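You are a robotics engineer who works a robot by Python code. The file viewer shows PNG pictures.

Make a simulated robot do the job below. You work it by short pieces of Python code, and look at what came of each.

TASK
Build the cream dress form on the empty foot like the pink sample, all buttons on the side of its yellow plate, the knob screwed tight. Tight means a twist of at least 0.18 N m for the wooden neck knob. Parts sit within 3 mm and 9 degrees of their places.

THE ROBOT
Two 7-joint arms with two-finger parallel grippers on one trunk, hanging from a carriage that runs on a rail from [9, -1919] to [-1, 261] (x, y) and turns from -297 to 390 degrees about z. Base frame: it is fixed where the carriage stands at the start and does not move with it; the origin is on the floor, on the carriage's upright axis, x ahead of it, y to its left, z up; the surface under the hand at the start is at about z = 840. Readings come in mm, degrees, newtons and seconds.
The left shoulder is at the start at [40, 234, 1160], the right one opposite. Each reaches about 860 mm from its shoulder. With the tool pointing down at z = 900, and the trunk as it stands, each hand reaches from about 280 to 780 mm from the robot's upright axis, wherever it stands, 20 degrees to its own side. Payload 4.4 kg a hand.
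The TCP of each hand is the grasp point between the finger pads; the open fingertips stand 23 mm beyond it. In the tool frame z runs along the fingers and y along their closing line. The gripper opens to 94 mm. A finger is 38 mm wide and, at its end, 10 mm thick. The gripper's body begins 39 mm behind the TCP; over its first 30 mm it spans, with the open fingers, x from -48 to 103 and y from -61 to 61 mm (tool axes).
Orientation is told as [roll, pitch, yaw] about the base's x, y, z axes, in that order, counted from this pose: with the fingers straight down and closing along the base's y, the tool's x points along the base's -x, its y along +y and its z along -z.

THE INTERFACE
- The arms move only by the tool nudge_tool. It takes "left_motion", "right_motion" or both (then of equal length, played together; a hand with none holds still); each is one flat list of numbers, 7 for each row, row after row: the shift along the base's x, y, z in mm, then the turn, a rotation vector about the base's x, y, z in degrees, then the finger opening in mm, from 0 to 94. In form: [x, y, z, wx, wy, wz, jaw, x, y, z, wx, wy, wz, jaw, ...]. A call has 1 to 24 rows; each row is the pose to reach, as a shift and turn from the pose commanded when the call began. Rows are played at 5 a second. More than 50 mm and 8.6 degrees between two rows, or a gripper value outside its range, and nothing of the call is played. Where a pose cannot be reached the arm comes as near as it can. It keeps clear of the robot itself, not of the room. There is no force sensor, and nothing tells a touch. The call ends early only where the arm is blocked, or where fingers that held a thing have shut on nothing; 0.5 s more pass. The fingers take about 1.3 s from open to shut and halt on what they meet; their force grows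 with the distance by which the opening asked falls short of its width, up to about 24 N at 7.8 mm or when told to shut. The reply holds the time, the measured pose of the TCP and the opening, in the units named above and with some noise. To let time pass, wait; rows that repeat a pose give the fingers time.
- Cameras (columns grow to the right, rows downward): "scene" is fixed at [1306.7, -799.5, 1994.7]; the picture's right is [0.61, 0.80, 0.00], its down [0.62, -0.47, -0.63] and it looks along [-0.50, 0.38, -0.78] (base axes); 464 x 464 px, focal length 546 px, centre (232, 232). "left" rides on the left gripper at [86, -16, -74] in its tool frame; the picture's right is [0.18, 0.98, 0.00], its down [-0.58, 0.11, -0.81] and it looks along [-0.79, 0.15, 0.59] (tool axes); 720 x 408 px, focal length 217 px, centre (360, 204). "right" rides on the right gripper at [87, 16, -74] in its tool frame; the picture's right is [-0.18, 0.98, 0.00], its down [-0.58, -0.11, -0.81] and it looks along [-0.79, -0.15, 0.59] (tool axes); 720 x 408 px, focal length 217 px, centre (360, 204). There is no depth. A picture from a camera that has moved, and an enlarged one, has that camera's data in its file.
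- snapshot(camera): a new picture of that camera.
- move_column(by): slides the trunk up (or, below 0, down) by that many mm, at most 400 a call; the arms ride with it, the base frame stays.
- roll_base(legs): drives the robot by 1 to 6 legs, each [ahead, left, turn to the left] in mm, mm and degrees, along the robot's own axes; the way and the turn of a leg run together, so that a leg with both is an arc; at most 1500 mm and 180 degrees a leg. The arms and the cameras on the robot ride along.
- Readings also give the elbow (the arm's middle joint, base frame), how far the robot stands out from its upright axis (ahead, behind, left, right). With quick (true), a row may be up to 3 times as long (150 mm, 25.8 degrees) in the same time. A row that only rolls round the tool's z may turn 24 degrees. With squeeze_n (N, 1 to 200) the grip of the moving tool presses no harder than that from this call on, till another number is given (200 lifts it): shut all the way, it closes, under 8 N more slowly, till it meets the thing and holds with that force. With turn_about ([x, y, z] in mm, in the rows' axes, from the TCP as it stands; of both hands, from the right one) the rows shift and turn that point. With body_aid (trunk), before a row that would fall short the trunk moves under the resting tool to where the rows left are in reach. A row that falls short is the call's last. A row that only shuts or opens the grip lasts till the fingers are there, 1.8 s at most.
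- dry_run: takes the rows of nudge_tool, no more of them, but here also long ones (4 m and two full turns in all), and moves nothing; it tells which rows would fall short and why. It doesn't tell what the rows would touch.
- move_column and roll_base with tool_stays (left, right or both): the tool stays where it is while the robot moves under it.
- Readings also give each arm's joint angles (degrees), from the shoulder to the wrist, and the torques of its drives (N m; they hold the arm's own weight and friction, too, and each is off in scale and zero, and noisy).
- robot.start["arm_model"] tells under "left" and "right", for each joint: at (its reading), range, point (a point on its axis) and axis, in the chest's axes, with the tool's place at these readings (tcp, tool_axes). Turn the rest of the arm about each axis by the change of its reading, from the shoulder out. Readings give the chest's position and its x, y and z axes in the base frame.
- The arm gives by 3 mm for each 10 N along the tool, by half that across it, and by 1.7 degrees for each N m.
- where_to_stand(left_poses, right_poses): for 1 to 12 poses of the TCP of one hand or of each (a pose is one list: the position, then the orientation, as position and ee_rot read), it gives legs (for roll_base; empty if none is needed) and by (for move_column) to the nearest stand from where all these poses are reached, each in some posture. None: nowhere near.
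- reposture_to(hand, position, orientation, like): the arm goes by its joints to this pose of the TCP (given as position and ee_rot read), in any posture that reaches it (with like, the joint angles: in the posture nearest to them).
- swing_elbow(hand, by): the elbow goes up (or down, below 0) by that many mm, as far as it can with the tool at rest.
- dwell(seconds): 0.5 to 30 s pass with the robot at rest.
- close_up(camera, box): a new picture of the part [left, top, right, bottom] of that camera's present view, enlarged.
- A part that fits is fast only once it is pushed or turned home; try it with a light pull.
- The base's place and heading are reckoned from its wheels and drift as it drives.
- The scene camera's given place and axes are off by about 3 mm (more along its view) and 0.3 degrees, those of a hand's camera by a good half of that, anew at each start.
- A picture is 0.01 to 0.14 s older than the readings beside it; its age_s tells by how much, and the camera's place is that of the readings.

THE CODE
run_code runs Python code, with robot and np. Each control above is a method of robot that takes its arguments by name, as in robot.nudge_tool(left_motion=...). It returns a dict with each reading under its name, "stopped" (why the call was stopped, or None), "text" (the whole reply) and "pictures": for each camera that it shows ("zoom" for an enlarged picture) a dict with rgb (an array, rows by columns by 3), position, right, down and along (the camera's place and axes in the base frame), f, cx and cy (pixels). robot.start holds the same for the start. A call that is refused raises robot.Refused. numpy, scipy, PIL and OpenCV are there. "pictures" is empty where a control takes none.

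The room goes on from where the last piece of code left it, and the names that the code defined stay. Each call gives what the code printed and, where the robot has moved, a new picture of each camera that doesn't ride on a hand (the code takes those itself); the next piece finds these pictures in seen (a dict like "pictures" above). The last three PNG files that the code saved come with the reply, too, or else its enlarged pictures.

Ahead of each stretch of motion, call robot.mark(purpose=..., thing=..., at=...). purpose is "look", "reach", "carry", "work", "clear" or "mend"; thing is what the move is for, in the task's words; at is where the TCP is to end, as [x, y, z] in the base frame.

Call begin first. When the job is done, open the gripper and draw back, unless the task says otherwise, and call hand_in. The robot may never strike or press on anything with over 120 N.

Request:
begin()

```text
The code runs in /workdir/runs/start0.
time: 0.0
left_position: [447.7, 36.6, 1082.5]
left_ee_rot: [0.0, 0.0, 0.0]
left_grip_width: 93.9
left_joint angles: [79.4, 19.0, -63.2, 108.8, 87.5, -115.2, 86.8]
left_joint torques: [31.0, 0.37, 8.83, 0.28, 0.03, 0.03, -0.02]
left_elbow: [401.8, 328.4, 1106.3]
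right_position: [425.0, -399.0, 1132.7]
right_ee_rot: [-0.1, 0.0, 0.0]
right_grip_width: 94.2
right_joint angles: [80.0, 70.2, -54.6, 113.3, 97.5, -115.2, 43.7]
right_joint torques: [15.0, 0.69, 11.46, 0.25, 0.06, 0.01, 0.03]
right_elbow: [190.7, -575.7, 1153.5]
trunk travel left (down, up): [-297.0, 473.0]
robot x, y, heading: [-0.9, 0.4, 0.0]
stands out: [495.0, 94.0, 402.0, 656.0]
chest position: [-0.1, -0.5, 1161.1]
chest axes: [[1.0, 0.0, 0.0], [0.0, 1.0, 0.0], [0.0, 0.0, 1.0]]
at 0 s; pictures: scene
```

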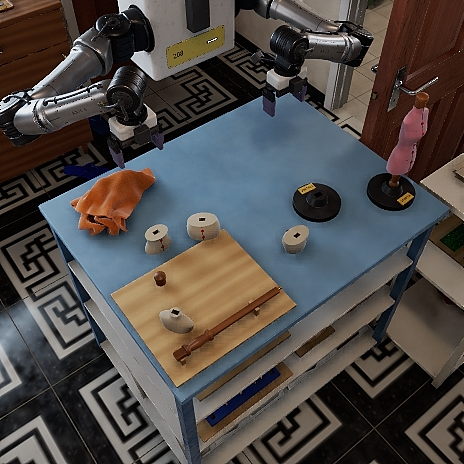

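```python
from PIL import Image
import json
def save(p,name,scale=1):
    im=Image.fromarray(np.asarray(p['rgb']).astype(np.uint8))
    if scale!=1: im=im.resize((int(im.width*scale),int(im.height*scale)),Image.LANCZOS)
    im.save(name)
print(robot.start.keys())
print(robot.start['text'])
print(robot.start['arm_model'])
sc=robot.start['pictures']['scene']
print({k:v for k,v in sc.items() if k!='rgb'})
z1=robot.close_up(camera='scene',box=[350,80,450,220])['pictures']['zoom']
z2=robot.close_up(camera='scene',box=[270,170,360,260])['pictures']['zoom']
z3=robot.close_up(camera='scene',box=[130,200,300,370])['pictures']['zoom']
for i,z in enumerate([z1,z2,z3]):
    print(z['rgb'].shape,{k:v for k,v in z.items() if k!='rgb'})
    save(z,f'z{i}.png')
```

```text
dict_keys(['stopped', 'text', 'time', 'left_position', 'left_ee_rot', 'left_grip_width', 'left_joint angles', 'left_joint torques', 'left_elbow', 'right_position', 'right_ee_rot', 'right_grip_width', 'right_joint angles', 'right_joint torques', 'right_elbow', 'trunk travel left (down, up)', 'robot x, y, heading', 'stands out', 'chest position', 'chest axes', 'pictures', 'arm_model'])
time: 0.0
left_position: [447.7, 36.6, 1082.5]
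left_ee_rot: [0.0, 0.0, 0.0]
left_grip_width: 93.9
left_joint angles: [79.4, 19.0, -63.2, 108.8, 87.5, -115.2, 86.8]
left_joint torques: [31.0, 0.37, 8.83, 0.28, 0.03, 0.03, -0.02]
left_elbow: [401.8, 328.4, 1106.3]
right_position: [425.0, -399.0, 1132.7]
right_ee_rot: [-0.1, 0.0, 0.0]
right_grip_width: 94.2
right_joint angles: [80.0, 70.2, -54.6, 113.3, 97.5, -115.2, 43.7]
right_joint torques: [15.0, 0.69, 11.46, 0.25, 0.06, 0.01, 0.03]
right_elbow: [190.7, -575.7, 1153.5]
trunk travel left (down, up): [-297.0, 473.0]
robot x, y, heading: [-0.9, 0.4, 0.0]
stands out: [495.0, 94.0, 402.0, 656.0]
chest position: [-0.1, -0.5, 1161.1]
chest axes: [[1.0, 0.0, 0.0], [0.0, 1.0, 0.0], [0.0, 0.0, 1.0]]
{'left': {'at': [79.4, 19.02, -63.18, 108.75, 87.52, -115.17, 86.8], 'range': [[-66.0, 170.0], [-23.0, 147.0], [-147.0, 147.0], [2.0, 144.0], [-164.0, 164.0], [-115.0, 115.0], [-172.0, 172.0]], 'point': [[40.0, 161.4, 0.0], [40.0, 234.4, 0.0], [144.4, 271.0, -19.5], [399.5, 330.0, -52.9], [436.0, 237.1, -9.8], [447.2, 37.0, 84.3], [447.2, 37.0, 29.3]], 'axis': [[0.0, -1.0, 0.0], [0.1839, 0.0, 0.9829], [-0.9293, -0.3259, 0.1739], [-0.0196, -0.4266, -0.9042], [-0.0506, 0.9037, -0.4252], [-0.9984, -0.0558, 0.0001], [0.0001, 0.0, 1.0]], 'slides': [False, False, False, False, False, False, False], 'tcp': [447.2, 37.0, -77.7], 'tool_axes': [[-1.0, -0.0001, 0.0001], [-0.0001, 1.0, 0.0], [-0.0001, 0.0, -1.0]]}, 'right': {'at': [80.04, 70.17, -54.64, 113.33, 97.53, -115.17, 43.74], 'range': [[-66.0, 170.0], [-23.0, 147.0], [-147.0, 147.0], [2.0, 144.0], [-164.0, 164.0], [-115.0, 115.0], [-172.0, 172.0]], 'point': [[40.0, -161.4, 0.0], [40.0, -234.3, 0.0], [77.5, -340.0, -6.6], [191.9, -578.0, -8.3], [280.2, -536.3, 39.7], [424.8, -397.6, 133.7], [424.8, -397.7, 78.7]], 'axis': [[0.0, -1.0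, 0.0], [-0.173, 0.0, -0.9849], [0.3342, -0.9407, -0.0587], [-0.3952, -0.1964, 0.8974], [0.6534, 0.6266, 0.4248], [0.6919, -0.722, 0.0007], [0.0002, -0.0008, -1.0]], 'slides': [False, False, False, False, False, False, False], 'tcp': [424.8, -397.7, -28.3], 'tool_axes': [[-1.0, -0.0007, -0.0002], [-0.0007, 1.0, -0.0008], [0.0002, -0.0008, -1.0]]}}
{'position': array([1306.7, -799.5, 1994.7]), 'right': array([0.6055, 0.7959, 0.    ]), 'down': array([ 0.6189, -0.4709, -0.6287]), 'along': array([-0.5003,  0.3806, -0.7777]), 'f': 546.2, 'cx': 232.0, 'cy': 232.0, 'age_s': 0.116}
(464, 464, 3) {'position': array([1306.7, -799.5, 1994.7]), 'right': array([0.6055, 0.7959, 0.    ]), 'down': array([ 0.6189, -0.4709, -0.6287]), 'along': array([-0.5003,  0.3806, -0.7777]), 'f': 1810.4, 'cx': -304.9, 'cy': 503.8, 'age_s': 0.116}
(464, 464, 3) {'position': array([1306.7, -799.5, 1994.7]), 'right': array([0.6055, 0.7959, 0.    ]), 'down': array([ 0.6189, -0.4709, -0.6287]), 'along': array([-0.5003,  0.3806, -0.7777]), 'f': 2816.1, 'cx': -195.9, 'cy': 319.6, 'age_s': 0.116}
(464, 464, 3) {'position': array([1306.7, -799.5, 1994.7]), 'right': array([0.6055, 0.7959, 0.    ]), 'down': array([ 0.6189, -0.4709, -0.6287]), 'along': array([-0.5003,  0.3806, -0.7777]), 'f': 1490.9, 'cx': 278.4, 'cy': 87.3, 'age_s': 0.116}
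at 0 s; pictures: z0.png, z1.png, z2.png
```

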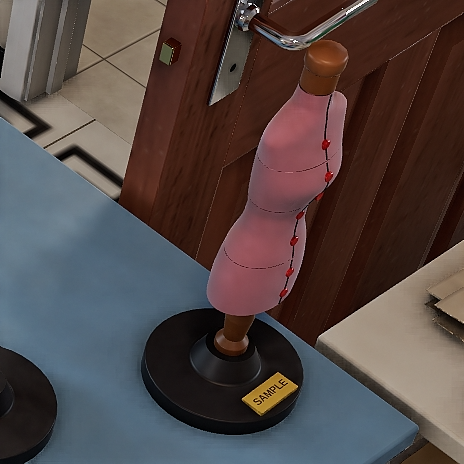

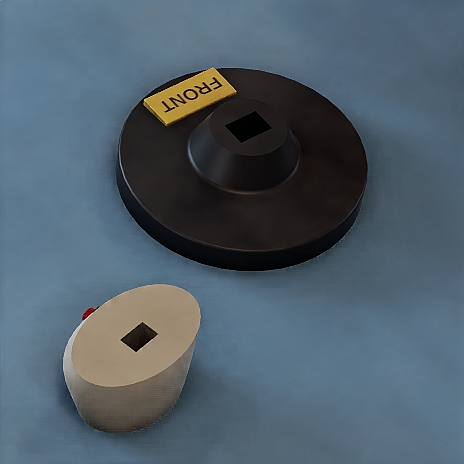

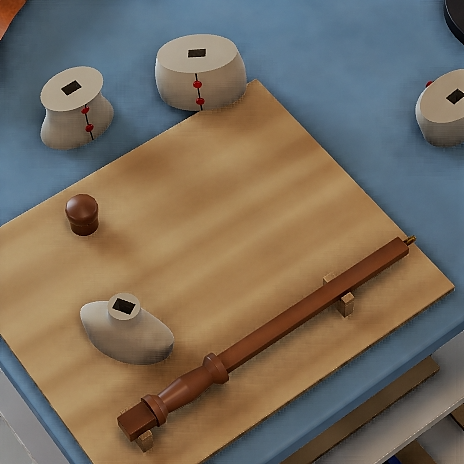

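```python
Z={}
def cu(name,box,cam='scene',scale=2):
    z=robot.close_up(camera=cam,box=box)['pictures']['zoom']; Z[name]=z; save(z,name+'.png',scale); return z
cu('a',[135,200,230,270]);cu('b',[140,260,220,370]);cu('c',[210,270,300,340]);
```

```text
at 0 s; pictures: a.png, b.png, c.png
```

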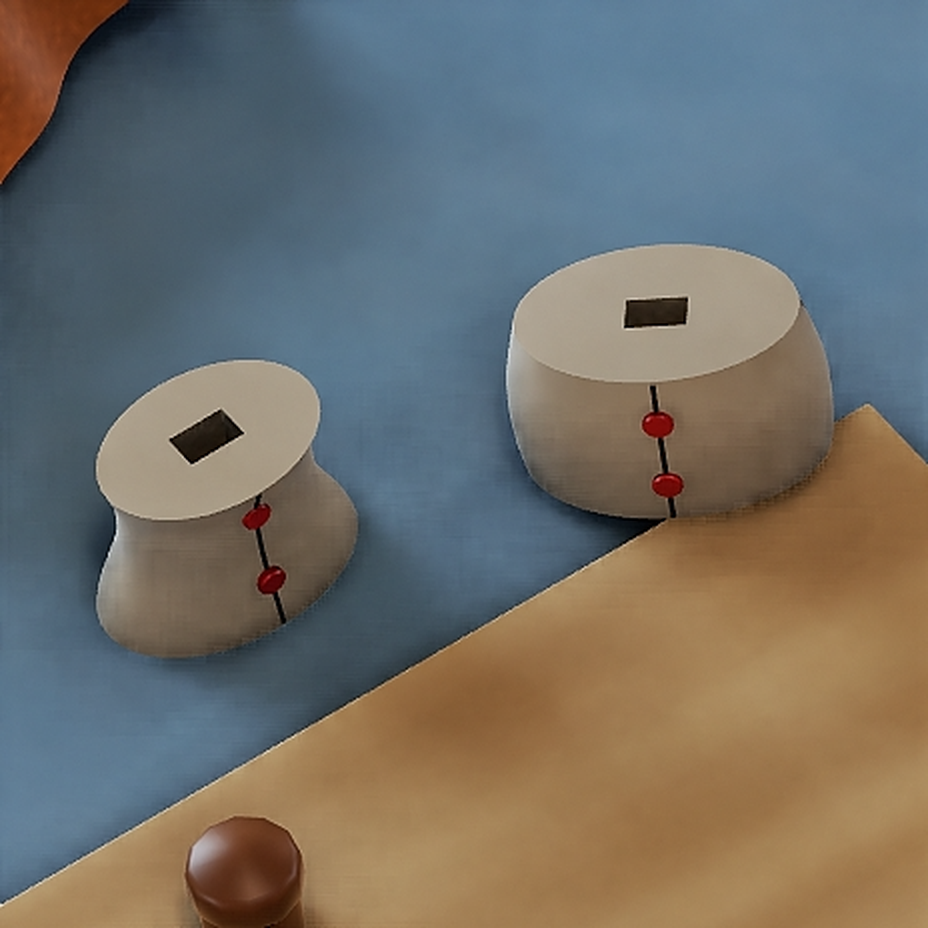

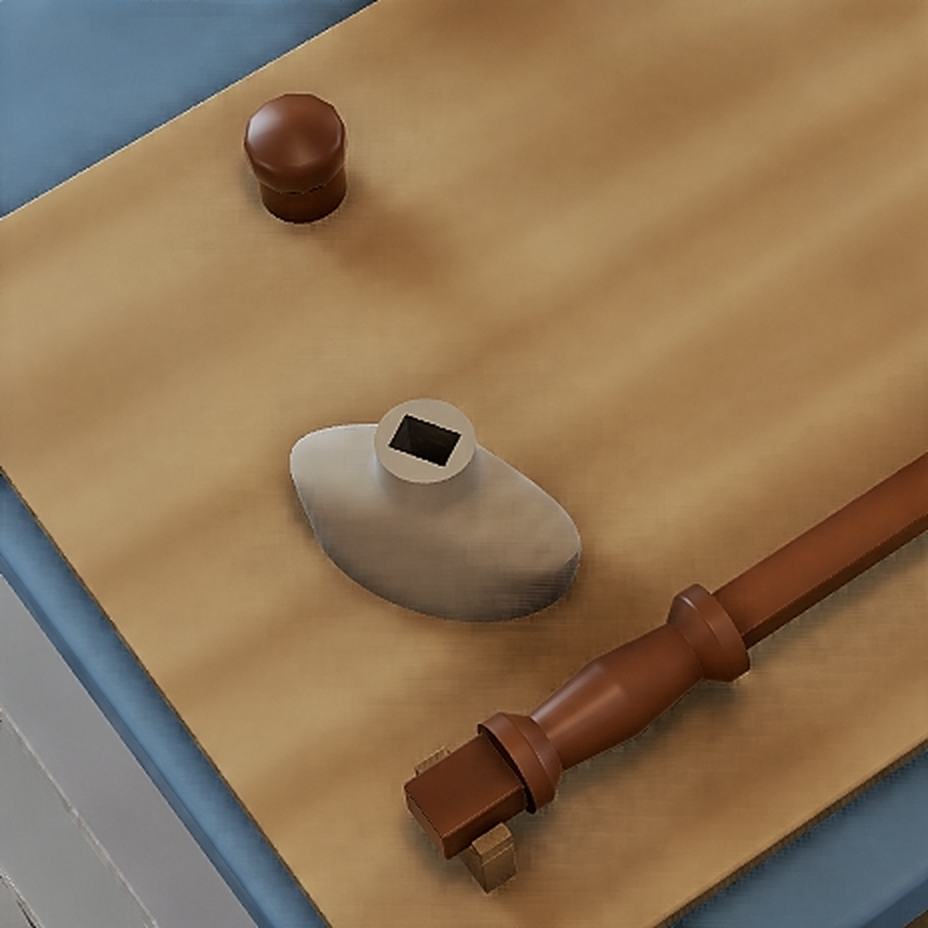

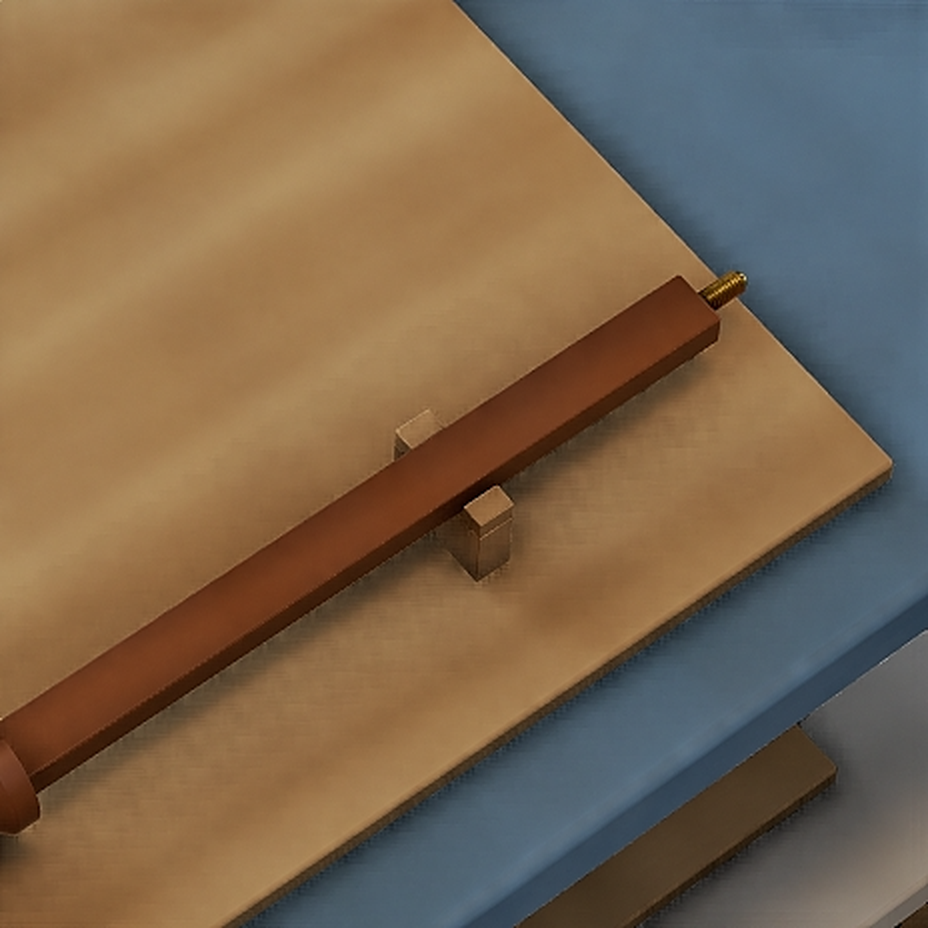

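```python
for h in ['left','right']:
    p=robot.snapshot(camera=h)['pictures'][h]; Z[h+'0']=p; save(p,h+'0.png',2); print({k:v for k,v in p.items() if k!='rgb'})
cu('s',[360,85,440,215])
```

```text
{'position': array([ 361.2,   20.3, 1157.4]), 'right': array([-1.853e-01,  9.827e-01,  5.000e-04]), 'down': array([0.5805, 0.109 , 0.807 ]), 'along': array([ 0.7929,  0.1498, -0.5907]), 'f': 216.9, 'cx': 360.0, 'cy': 204.0, 'age_s': 0.019}
{'position': array([ 337.5, -380.9, 1205.2]), 'right': array([ 0.1841,  0.9829, -0.0012]), 'down': array([ 0.5813, -0.1079,  0.8065]), 'along': array([ 0.7925, -0.1492, -0.5913]), 'f': 216.9, 'cx': 360.0, 'cy': 204.0, 'age_s': 0.023}
at 0 s; pictures: left0.png, right0.png, s.png
```

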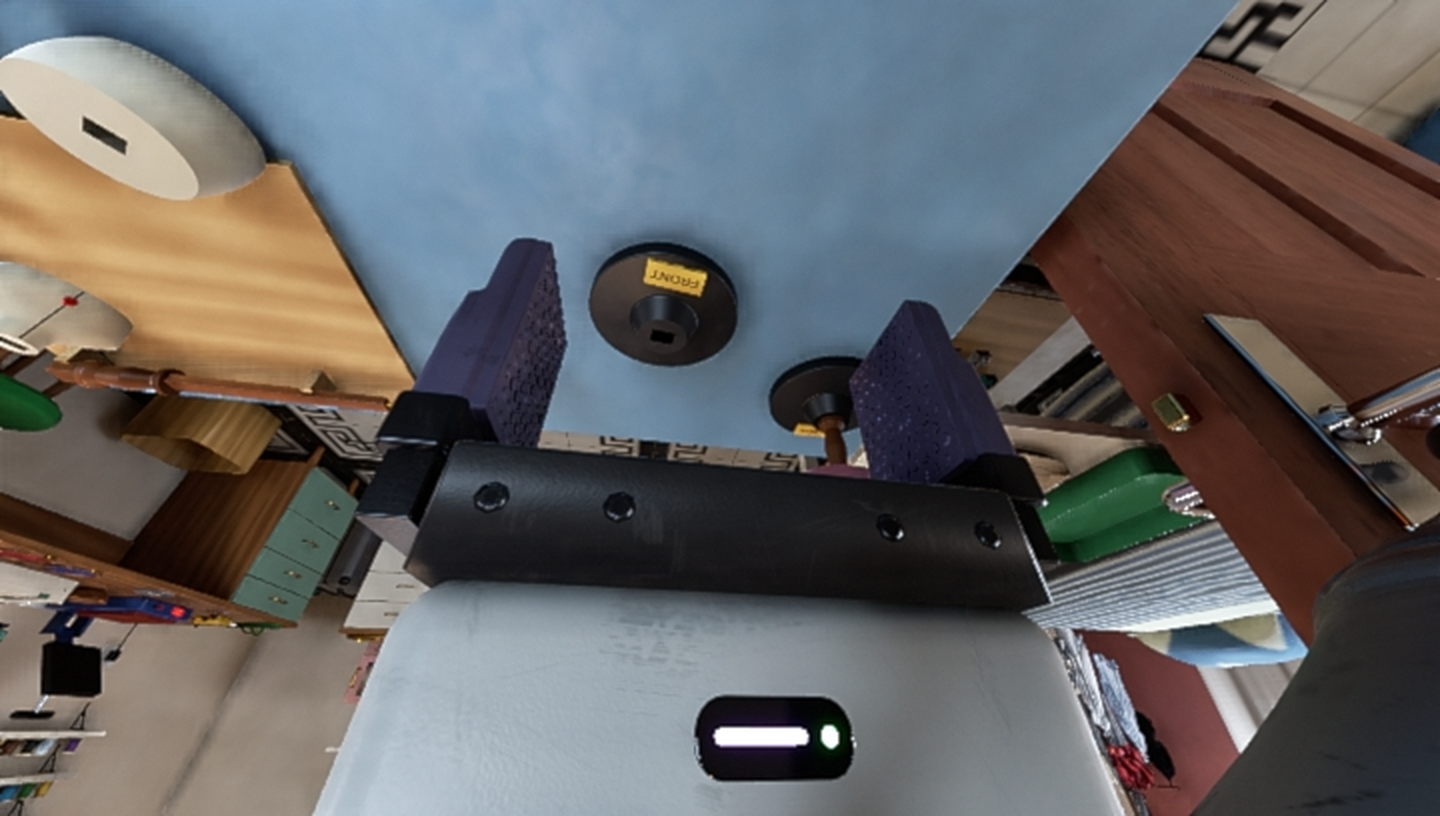

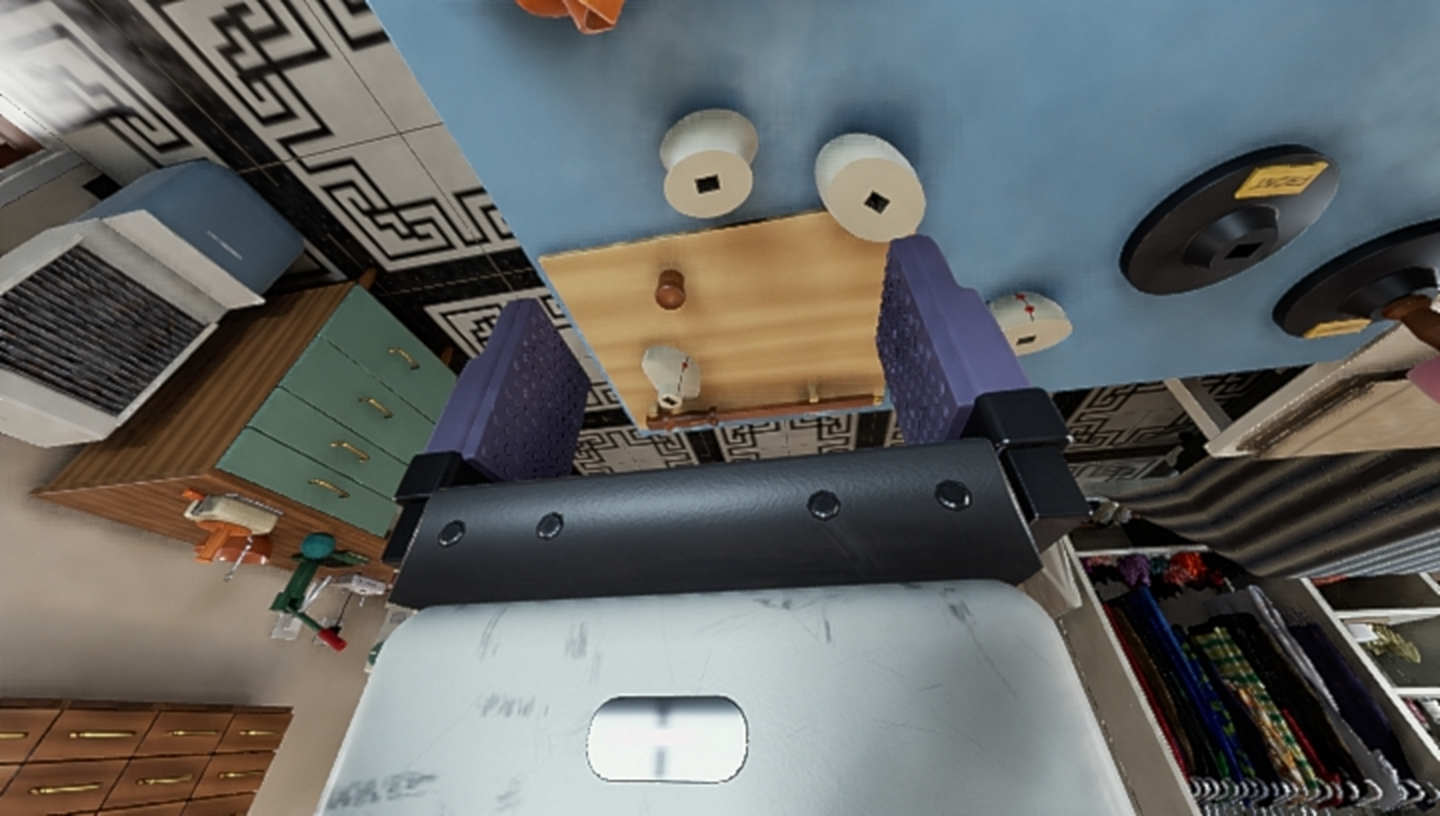

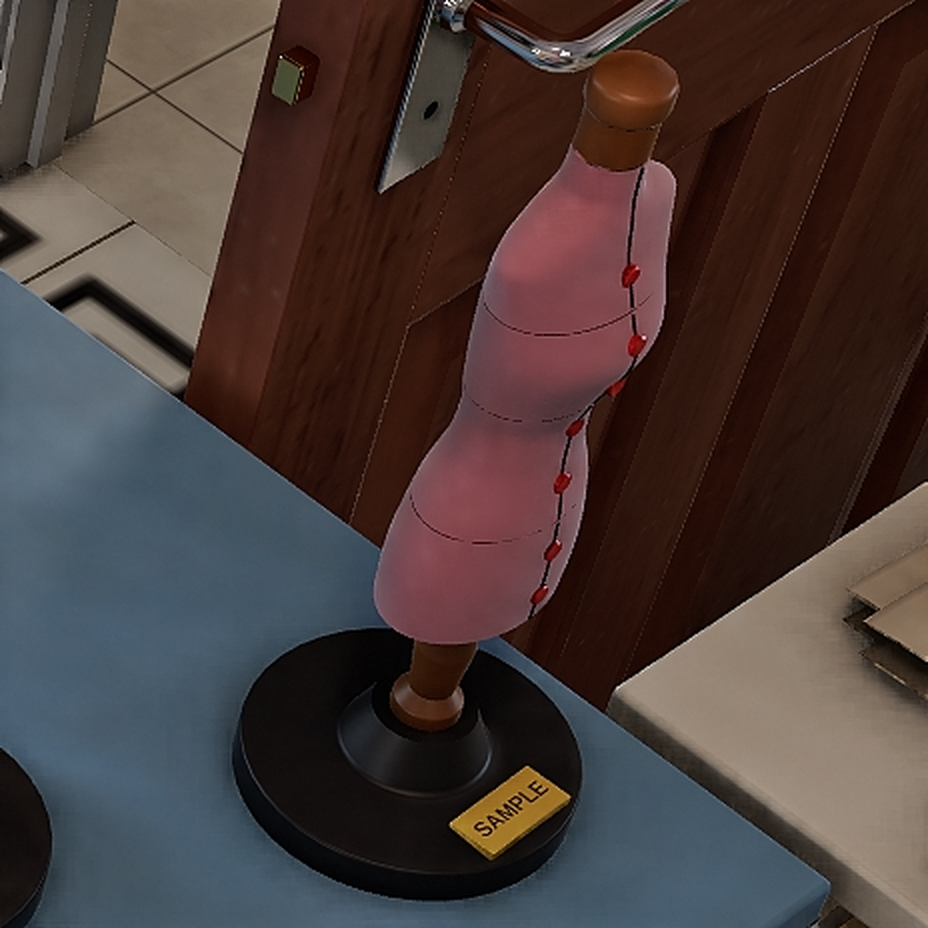

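```python
from scipy.spatial.transform import Rotation as Rot
from scipy.optimize import least_squares
import cv2
def ray(p,u,v,s=1):
    # u,v in displayed picture with scale s ; continuous coordinates
    u=u/s; v=v/s
    d=p['along']+p['right']*(u-p['cx'])/p['f']+p['down']*(v-p['cy'])/p['f']
    return np.array(p['position'],float), d/np.linalg.norm(d)
def onz(p,u,v,z,s=1):
    o,d=ray(p,u,v,s); return o+d*(z-o[2])/d[2]
def proj(p,X,s=1):
    X=np.asarray(X,float)-p['position']
    zz=X@p['along']
    return np.stack([(p['cx']+p['f']*(X@p['right'])/zz)*s,(p['cy']+p['f']*(X@p['down'])/zz)*s],-1)
def tri(*rays):
    A=np.zeros((3,3));b=np.zeros(3)
    for o,d in rays:
        M=np.eye(3)-np.outer(d,d);A+=M;b+=M@o
    X=np.linalg.solve(A,b)
    return X,[round(float(np.linalg.norm(np.cross(X-o,d))),2) for o,d in rays]
np.set_printoptions(precision=2,suppress=True)
z=cu('Lfoot',[285,110,385,190],'left');print(z['rgb'].shape)
cu('Rpcs',[320,45,470,130],'right');cu('foot',[280,165,358,243]);
```

```text
(408, 720, 3)
at 0 s; pictures: Lfoot.png, Rpcs.png, foot.png
```

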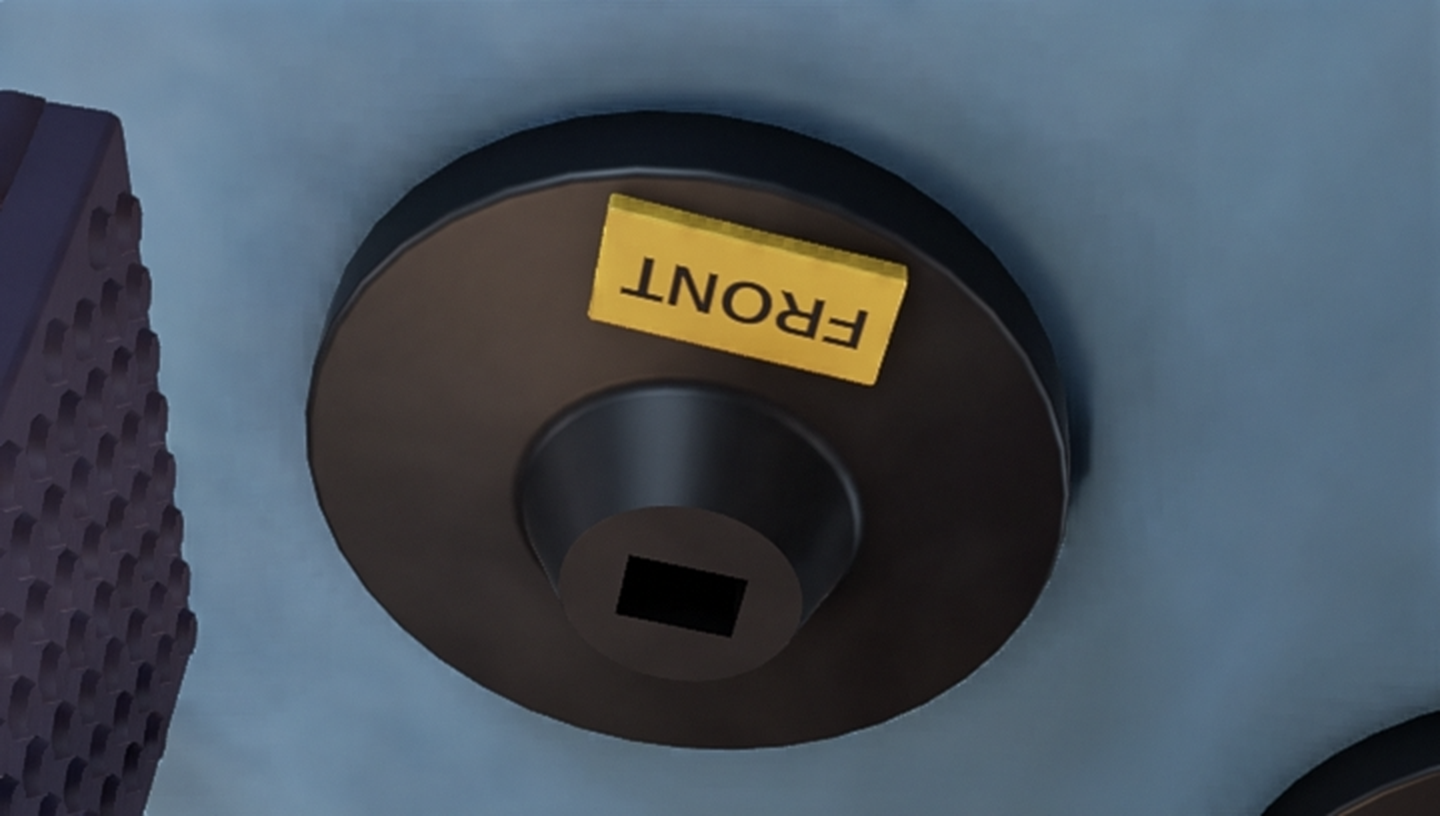

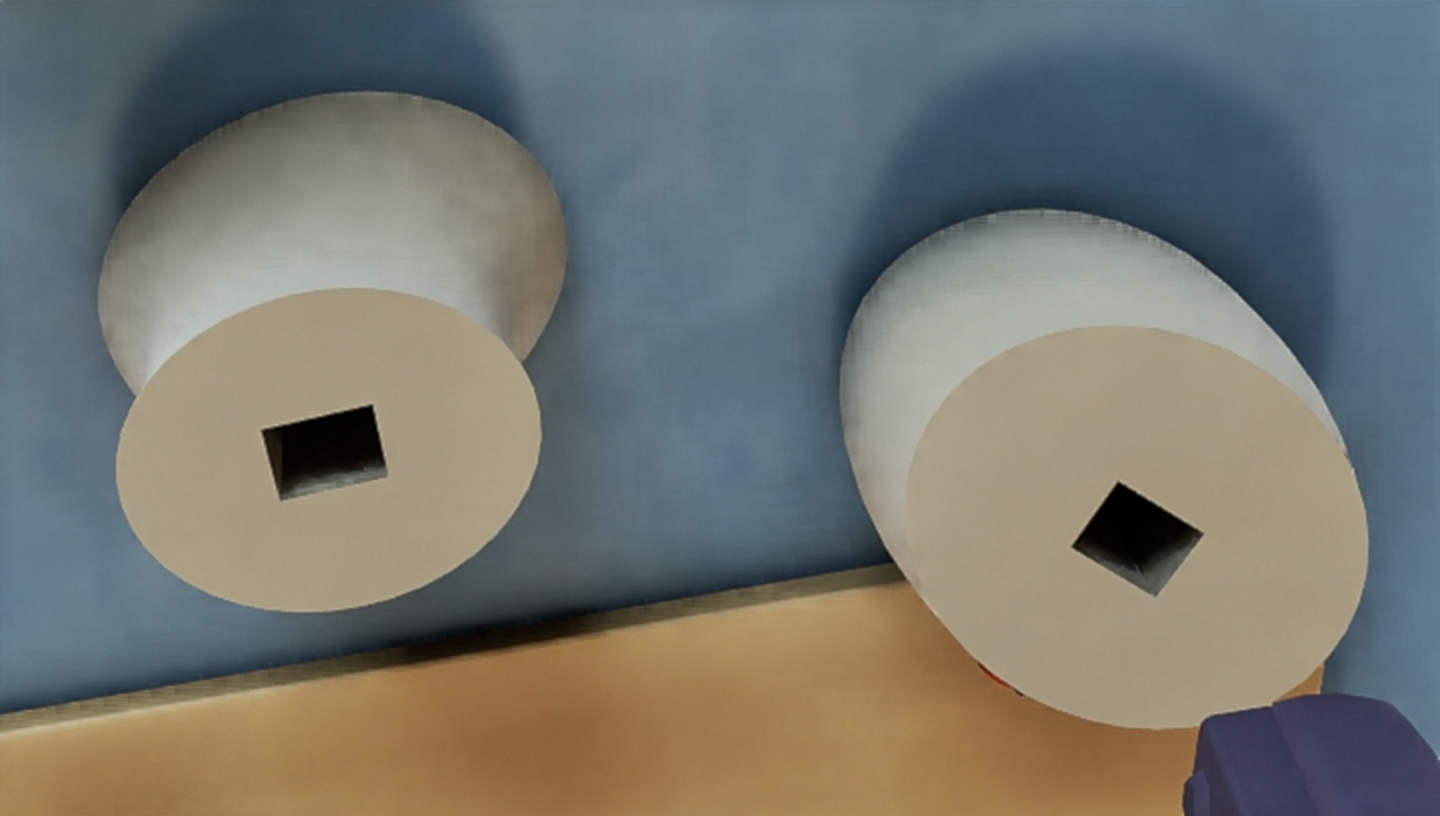

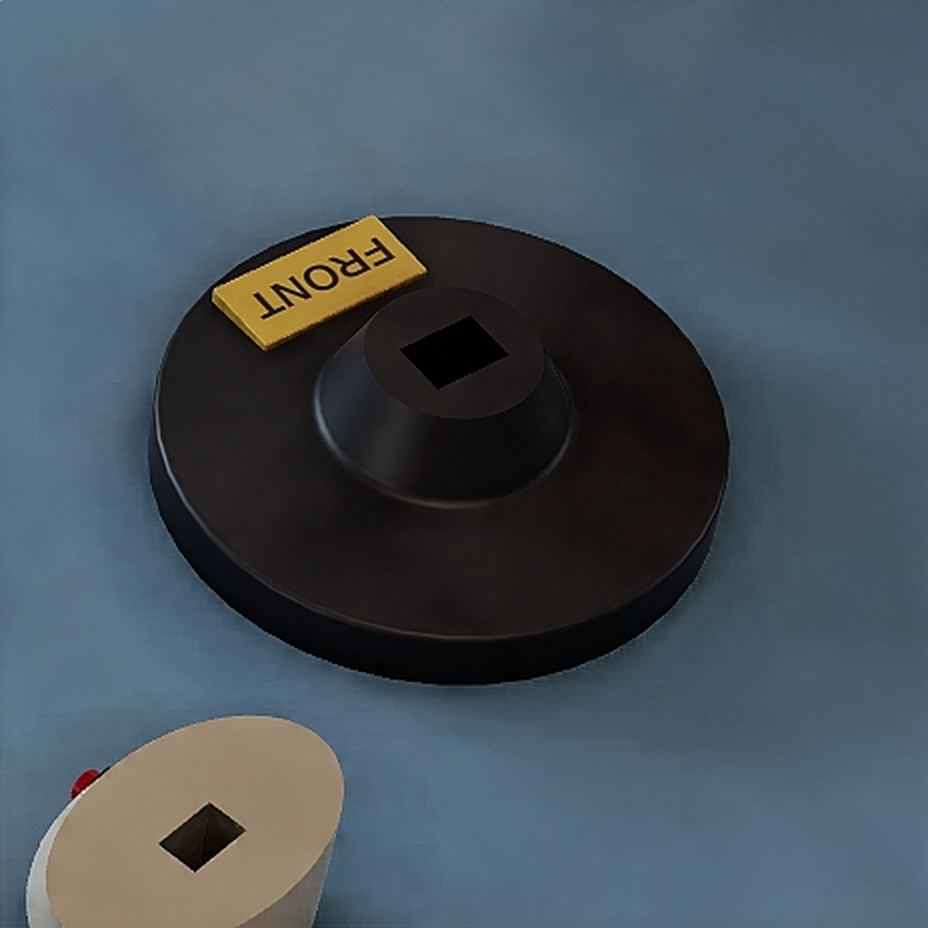

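```python
def T(n1,pts1,n2,pts2,label=''):
    out=[]
    for a,b in zip(pts1,pts2):
        X,e=tri(ray(Z[n1],*a,2),ray(Z[n2],*b,2)); out.append(X); print(label,X,e)
    return np.array(out)
def rectinfo(P):
    c=P.mean(0); e1=(P[1]-P[0]+P[2]-P[3])/2; e2=(P[3]-P[0]+P[2]-P[1])/2
    print('centre',c,'e1',np.linalg.norm(e1).round(2),np.degrees(np.arctan2(e1[1],e1[0])).round(2),'e2',np.linalg.norm(e2).round(2),np.degrees(np.arctan2(e2[1],e2[0])).round(2))
P=T('foot',[(400,349),(471,315),(508,354),(437,390)],'Lfoot',[(629,555),(748,580),(731,637),(615,613)],'foot');rectinfo(P)
P=T('foot',[(212,289),(372,215),(427,268),(265,345)],'Lfoot',[(610,207),(907,279),(874,385),(588,318)],'plate');rectinfo(P)
P=T('a',[(169,439),(222,408),(245,433),(192,464)],'Rpcs',[(261,430),(373,404),(388,476),(280,501)],'waist');rectinfo(P)
P=T('a',[(626,299),(689,296),(686,324),(623,328)],'Rpcs',[(1118,481),(1204,534),(1155,597),(1072,546)],'hip');rectinfo(P)
cu('Rknob',[300,125,400,220],'right');cu('Rpole',[370,170,460,220],'right');cu('Rchest',[475,130,555,190],'right');
```

```text
foot [623.22   8.6  884.55] [3.49, 3.49]
foot [625.2   28.84 884.77] [3.25, 3.25]
foot [639.41  27.34 884.62] [3.28, 3.28]
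foot [637.65   7.02 884.08] [3.52, 3.52]
centre [631.37  17.95 884.5 ] e1 20.37 84.73 e2 14.4 -6.14
plate [570.14   0.42 865.13] [3.88, 3.88]
plate [574.75  47.15 865.39] [3.55, 3.55]
plate [595.96  45.23 865.86] [3.42, 3.42]
plate [591.39  -1.84 865.26] [3.8, 3.8]
centre [583.06  22.74 865.41] e1 47.13 84.41 e2 21.33 -5.62
waist [ 479.85 -427.07  900.14] [1.08, 1.08]
waist [ 479.28 -410.39  900.15] [0.95, 0.95]
waist [ 489.95 -410.11  899.9 ] [0.87, 0.87]
waist [ 490.55 -426.7   899.98] [1.06, 1.06]
centre [ 484.91 -418.57  900.04] e1 16.65 92.0 e2 10.69 1.7
hip [ 511.52 -303.53  898.45] [0.04, 0.04]
hip [ 521.69 -290.08  899.45] [0.18, 0.18]
hip [ 529.95 -296.73  900.49] [0.02, 0.02]
hip [ 519.92 -309.99  899.2 ] [0.41, 0.41]
centre [ 520.77 -300.08  899.4 ] e1 16.78 52.9 e2 10.63 -38.19
at 0 s; pictures: Rknob.png, Rpole.png, Rchest.png
```

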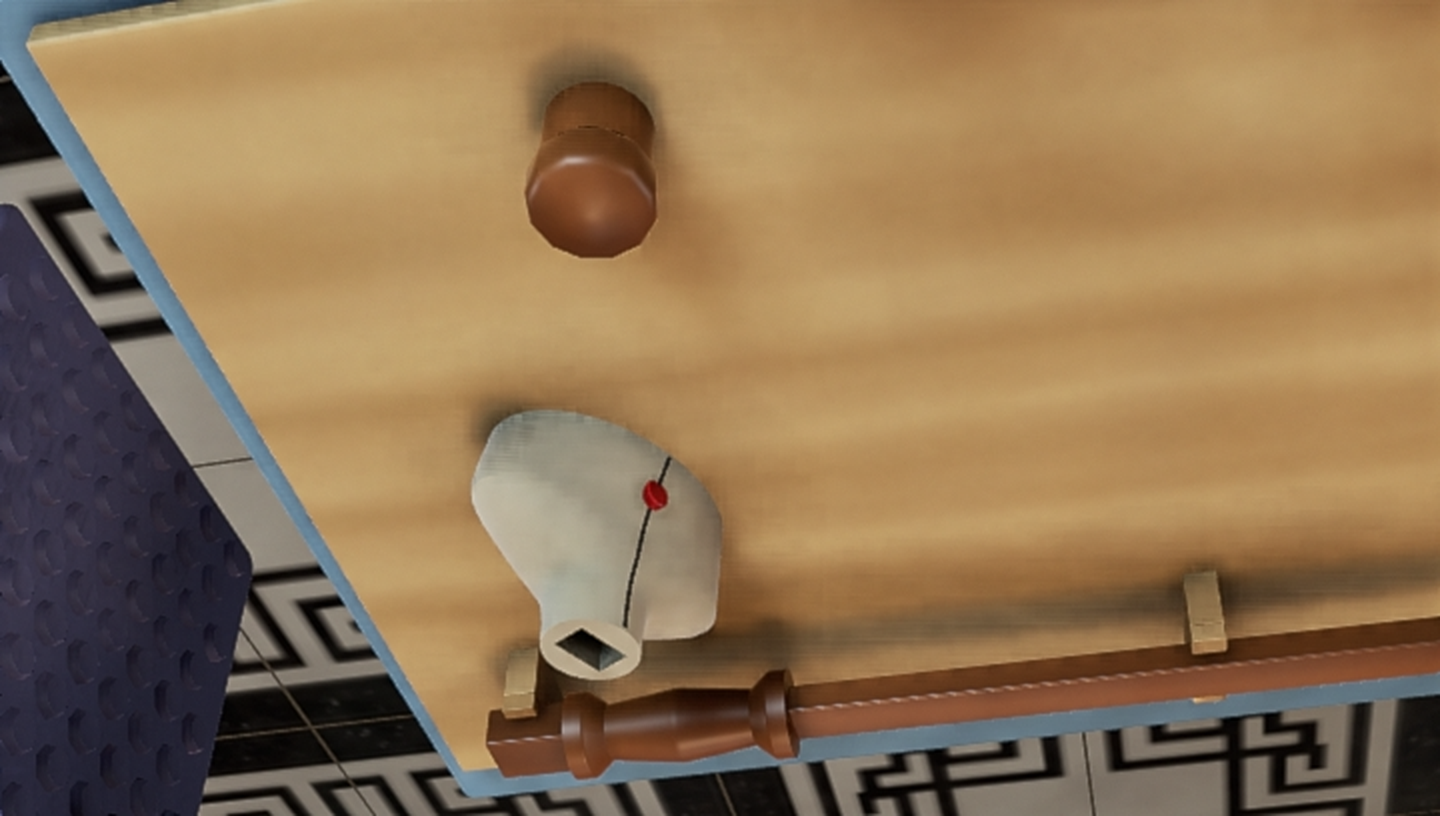

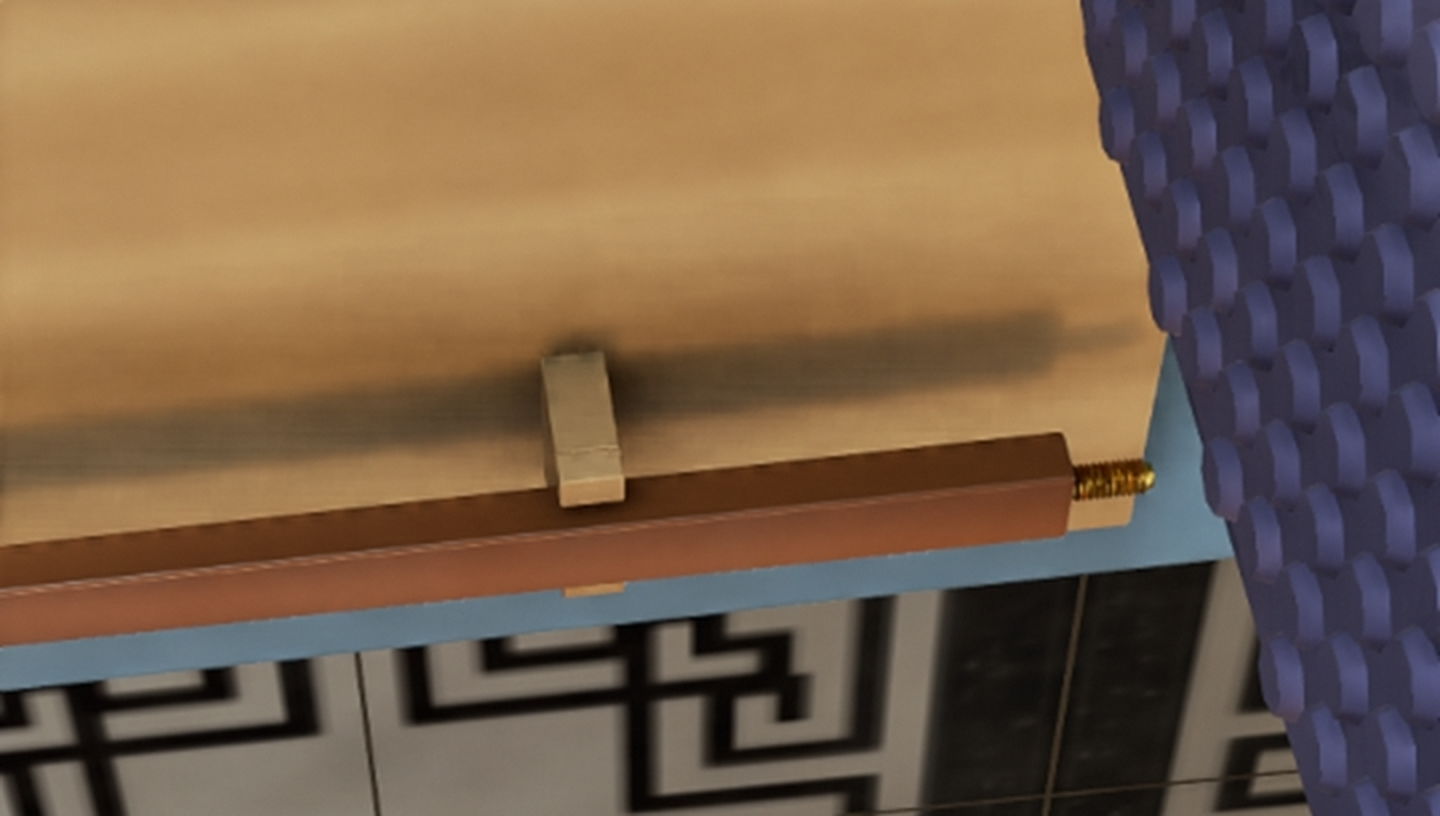

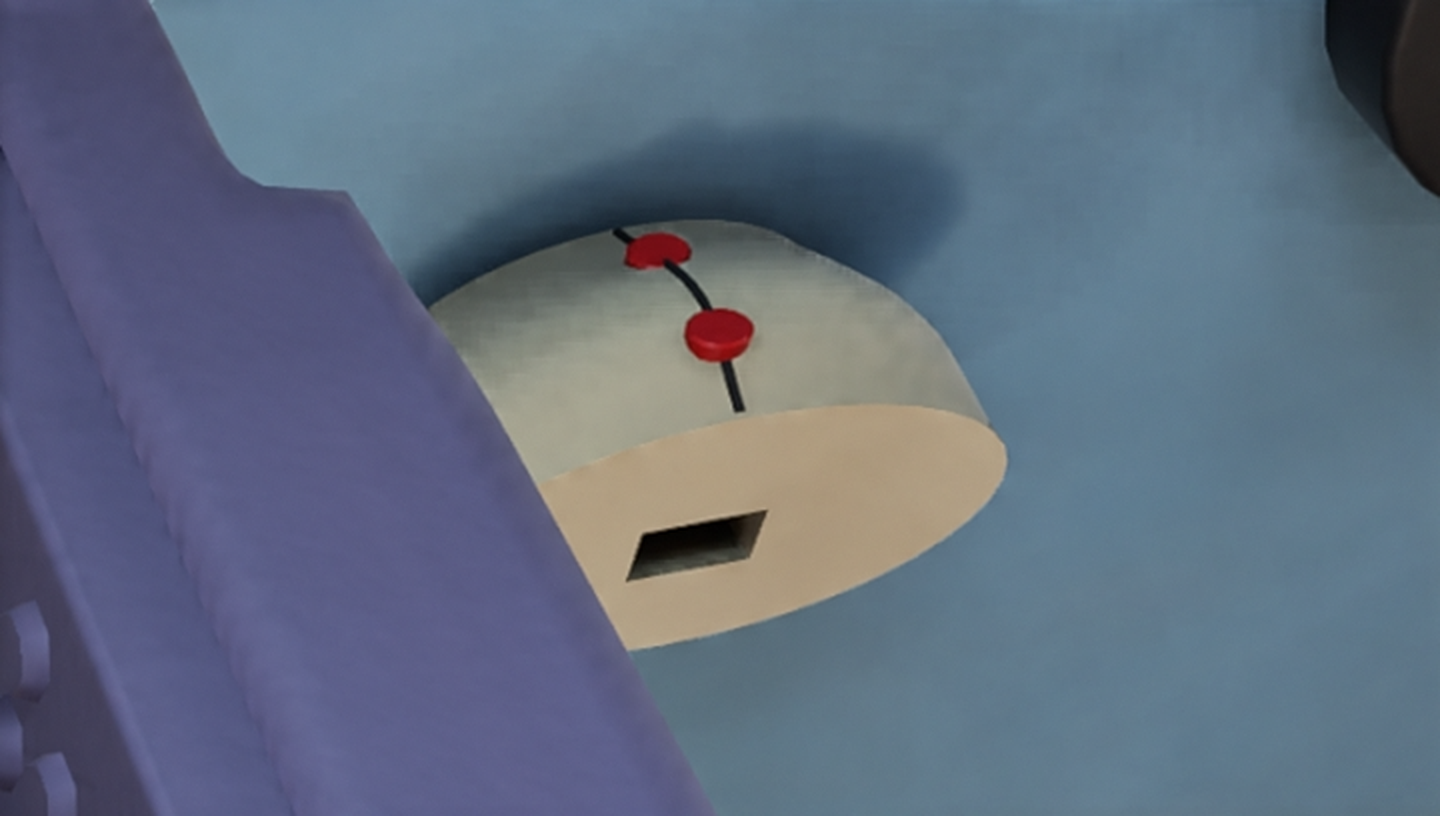

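```python
P=T('foot',[(159,843),(209,802),(245,830),(195,872)],'Rchest',[(643,533),(767,509),(750,558),(625,582)],'chest');rectinfo(P)
P=T('b',[(405,414),(462,434),(446,467),(388,446)],'Rknob',[(581,628),(626,654),(601,671),(555,644)],'shoulder');rectinfo(P)
P=T('b',[(404,786),(446,838)],'Rknob',[(488,742),(503,777)],'tenon end top')
P=T('c',[(680,276),(720,316),(745,279)],'Rpole',[(1072,477),(1066,535),(1155,475)],'pole top')
P=T('b',[(296,135)],'Rknob',[(592,208)],'knob top')
P=T('c',[(465,506),(498,485),(513,504),(480,526)],'Rpole',[(566,590),(624,584),(624,590),(566,596)],'rest')
P=T('c',[(396,430),(429,409)],'Rpole',[(560,483),(624,477)],'rest')
cu('Lpole',[10,120,210,220],'left');cu('Rfoot',[550,60,680,160],'right');cu('Lhip',[0,10,160,110],'left');
```

```text
chest [ 701.38 -140.01  887.73] [0.88, 0.88]
chest [ 699.4  -123.74  887.73] [0.91, 0.91]
chest [ 709.94 -122.47  887.7 ] [0.71, 0.71]
chest [ 712.12 -139.02  887.68] [0.82, 0.82]
centre [ 705.71 -131.31  887.71] e1 16.54 97.22 e2 10.7 6.09
shoulder [ 705.77 -511.48  905.55] [1.21, 1.21]
shoulder [ 719.9  -502.75  904.88] [0.84, 0.84]
shoulder [ 725.95 -511.67  904.89] [1.13, 1.13]
shoulder [ 711.35 -520.46  905.37] [1.4, 1.4]
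centre [ 715.74 -511.59  905.17] e1 16.83 31.36 e2 10.67 -57.01
tenon end top [ 786.72 -567.11  880.47] [1.65, 1.65]
tenon end top [ 805.78 -567.5   881.2 ] [0.78, 0.78]
pole top [ 789.95 -272.49  879.26] [0.24, 0.24]
pole top [ 804.4  -272.32  879.84] [0.07, 0.07]
pole top [ 797.82 -258.52  874.82] [0.06, 0.06]
knob top [ 593.17 -478.14  879.22] [1.06, 1.06]
rest [ 807.42 -350.49  877.92] [0.66, 0.66]
rest [ 807.63 -341.1   877.85] [0.51, 0.51]
rest [ 812.63 -340.73  875.6 ] [0.4, 0.4]
rest [ 812.57 -350.21  875.56] [0.57, 0.57]
rest [ 781.1  -350.25  876.09] [0.18, 0.18]
rest [ 781.28 -340.52  876.1 ] [0.28, 0.28]
at 0 s; pictures: Lpole.png, Rfoot.png, Lhip.png
```

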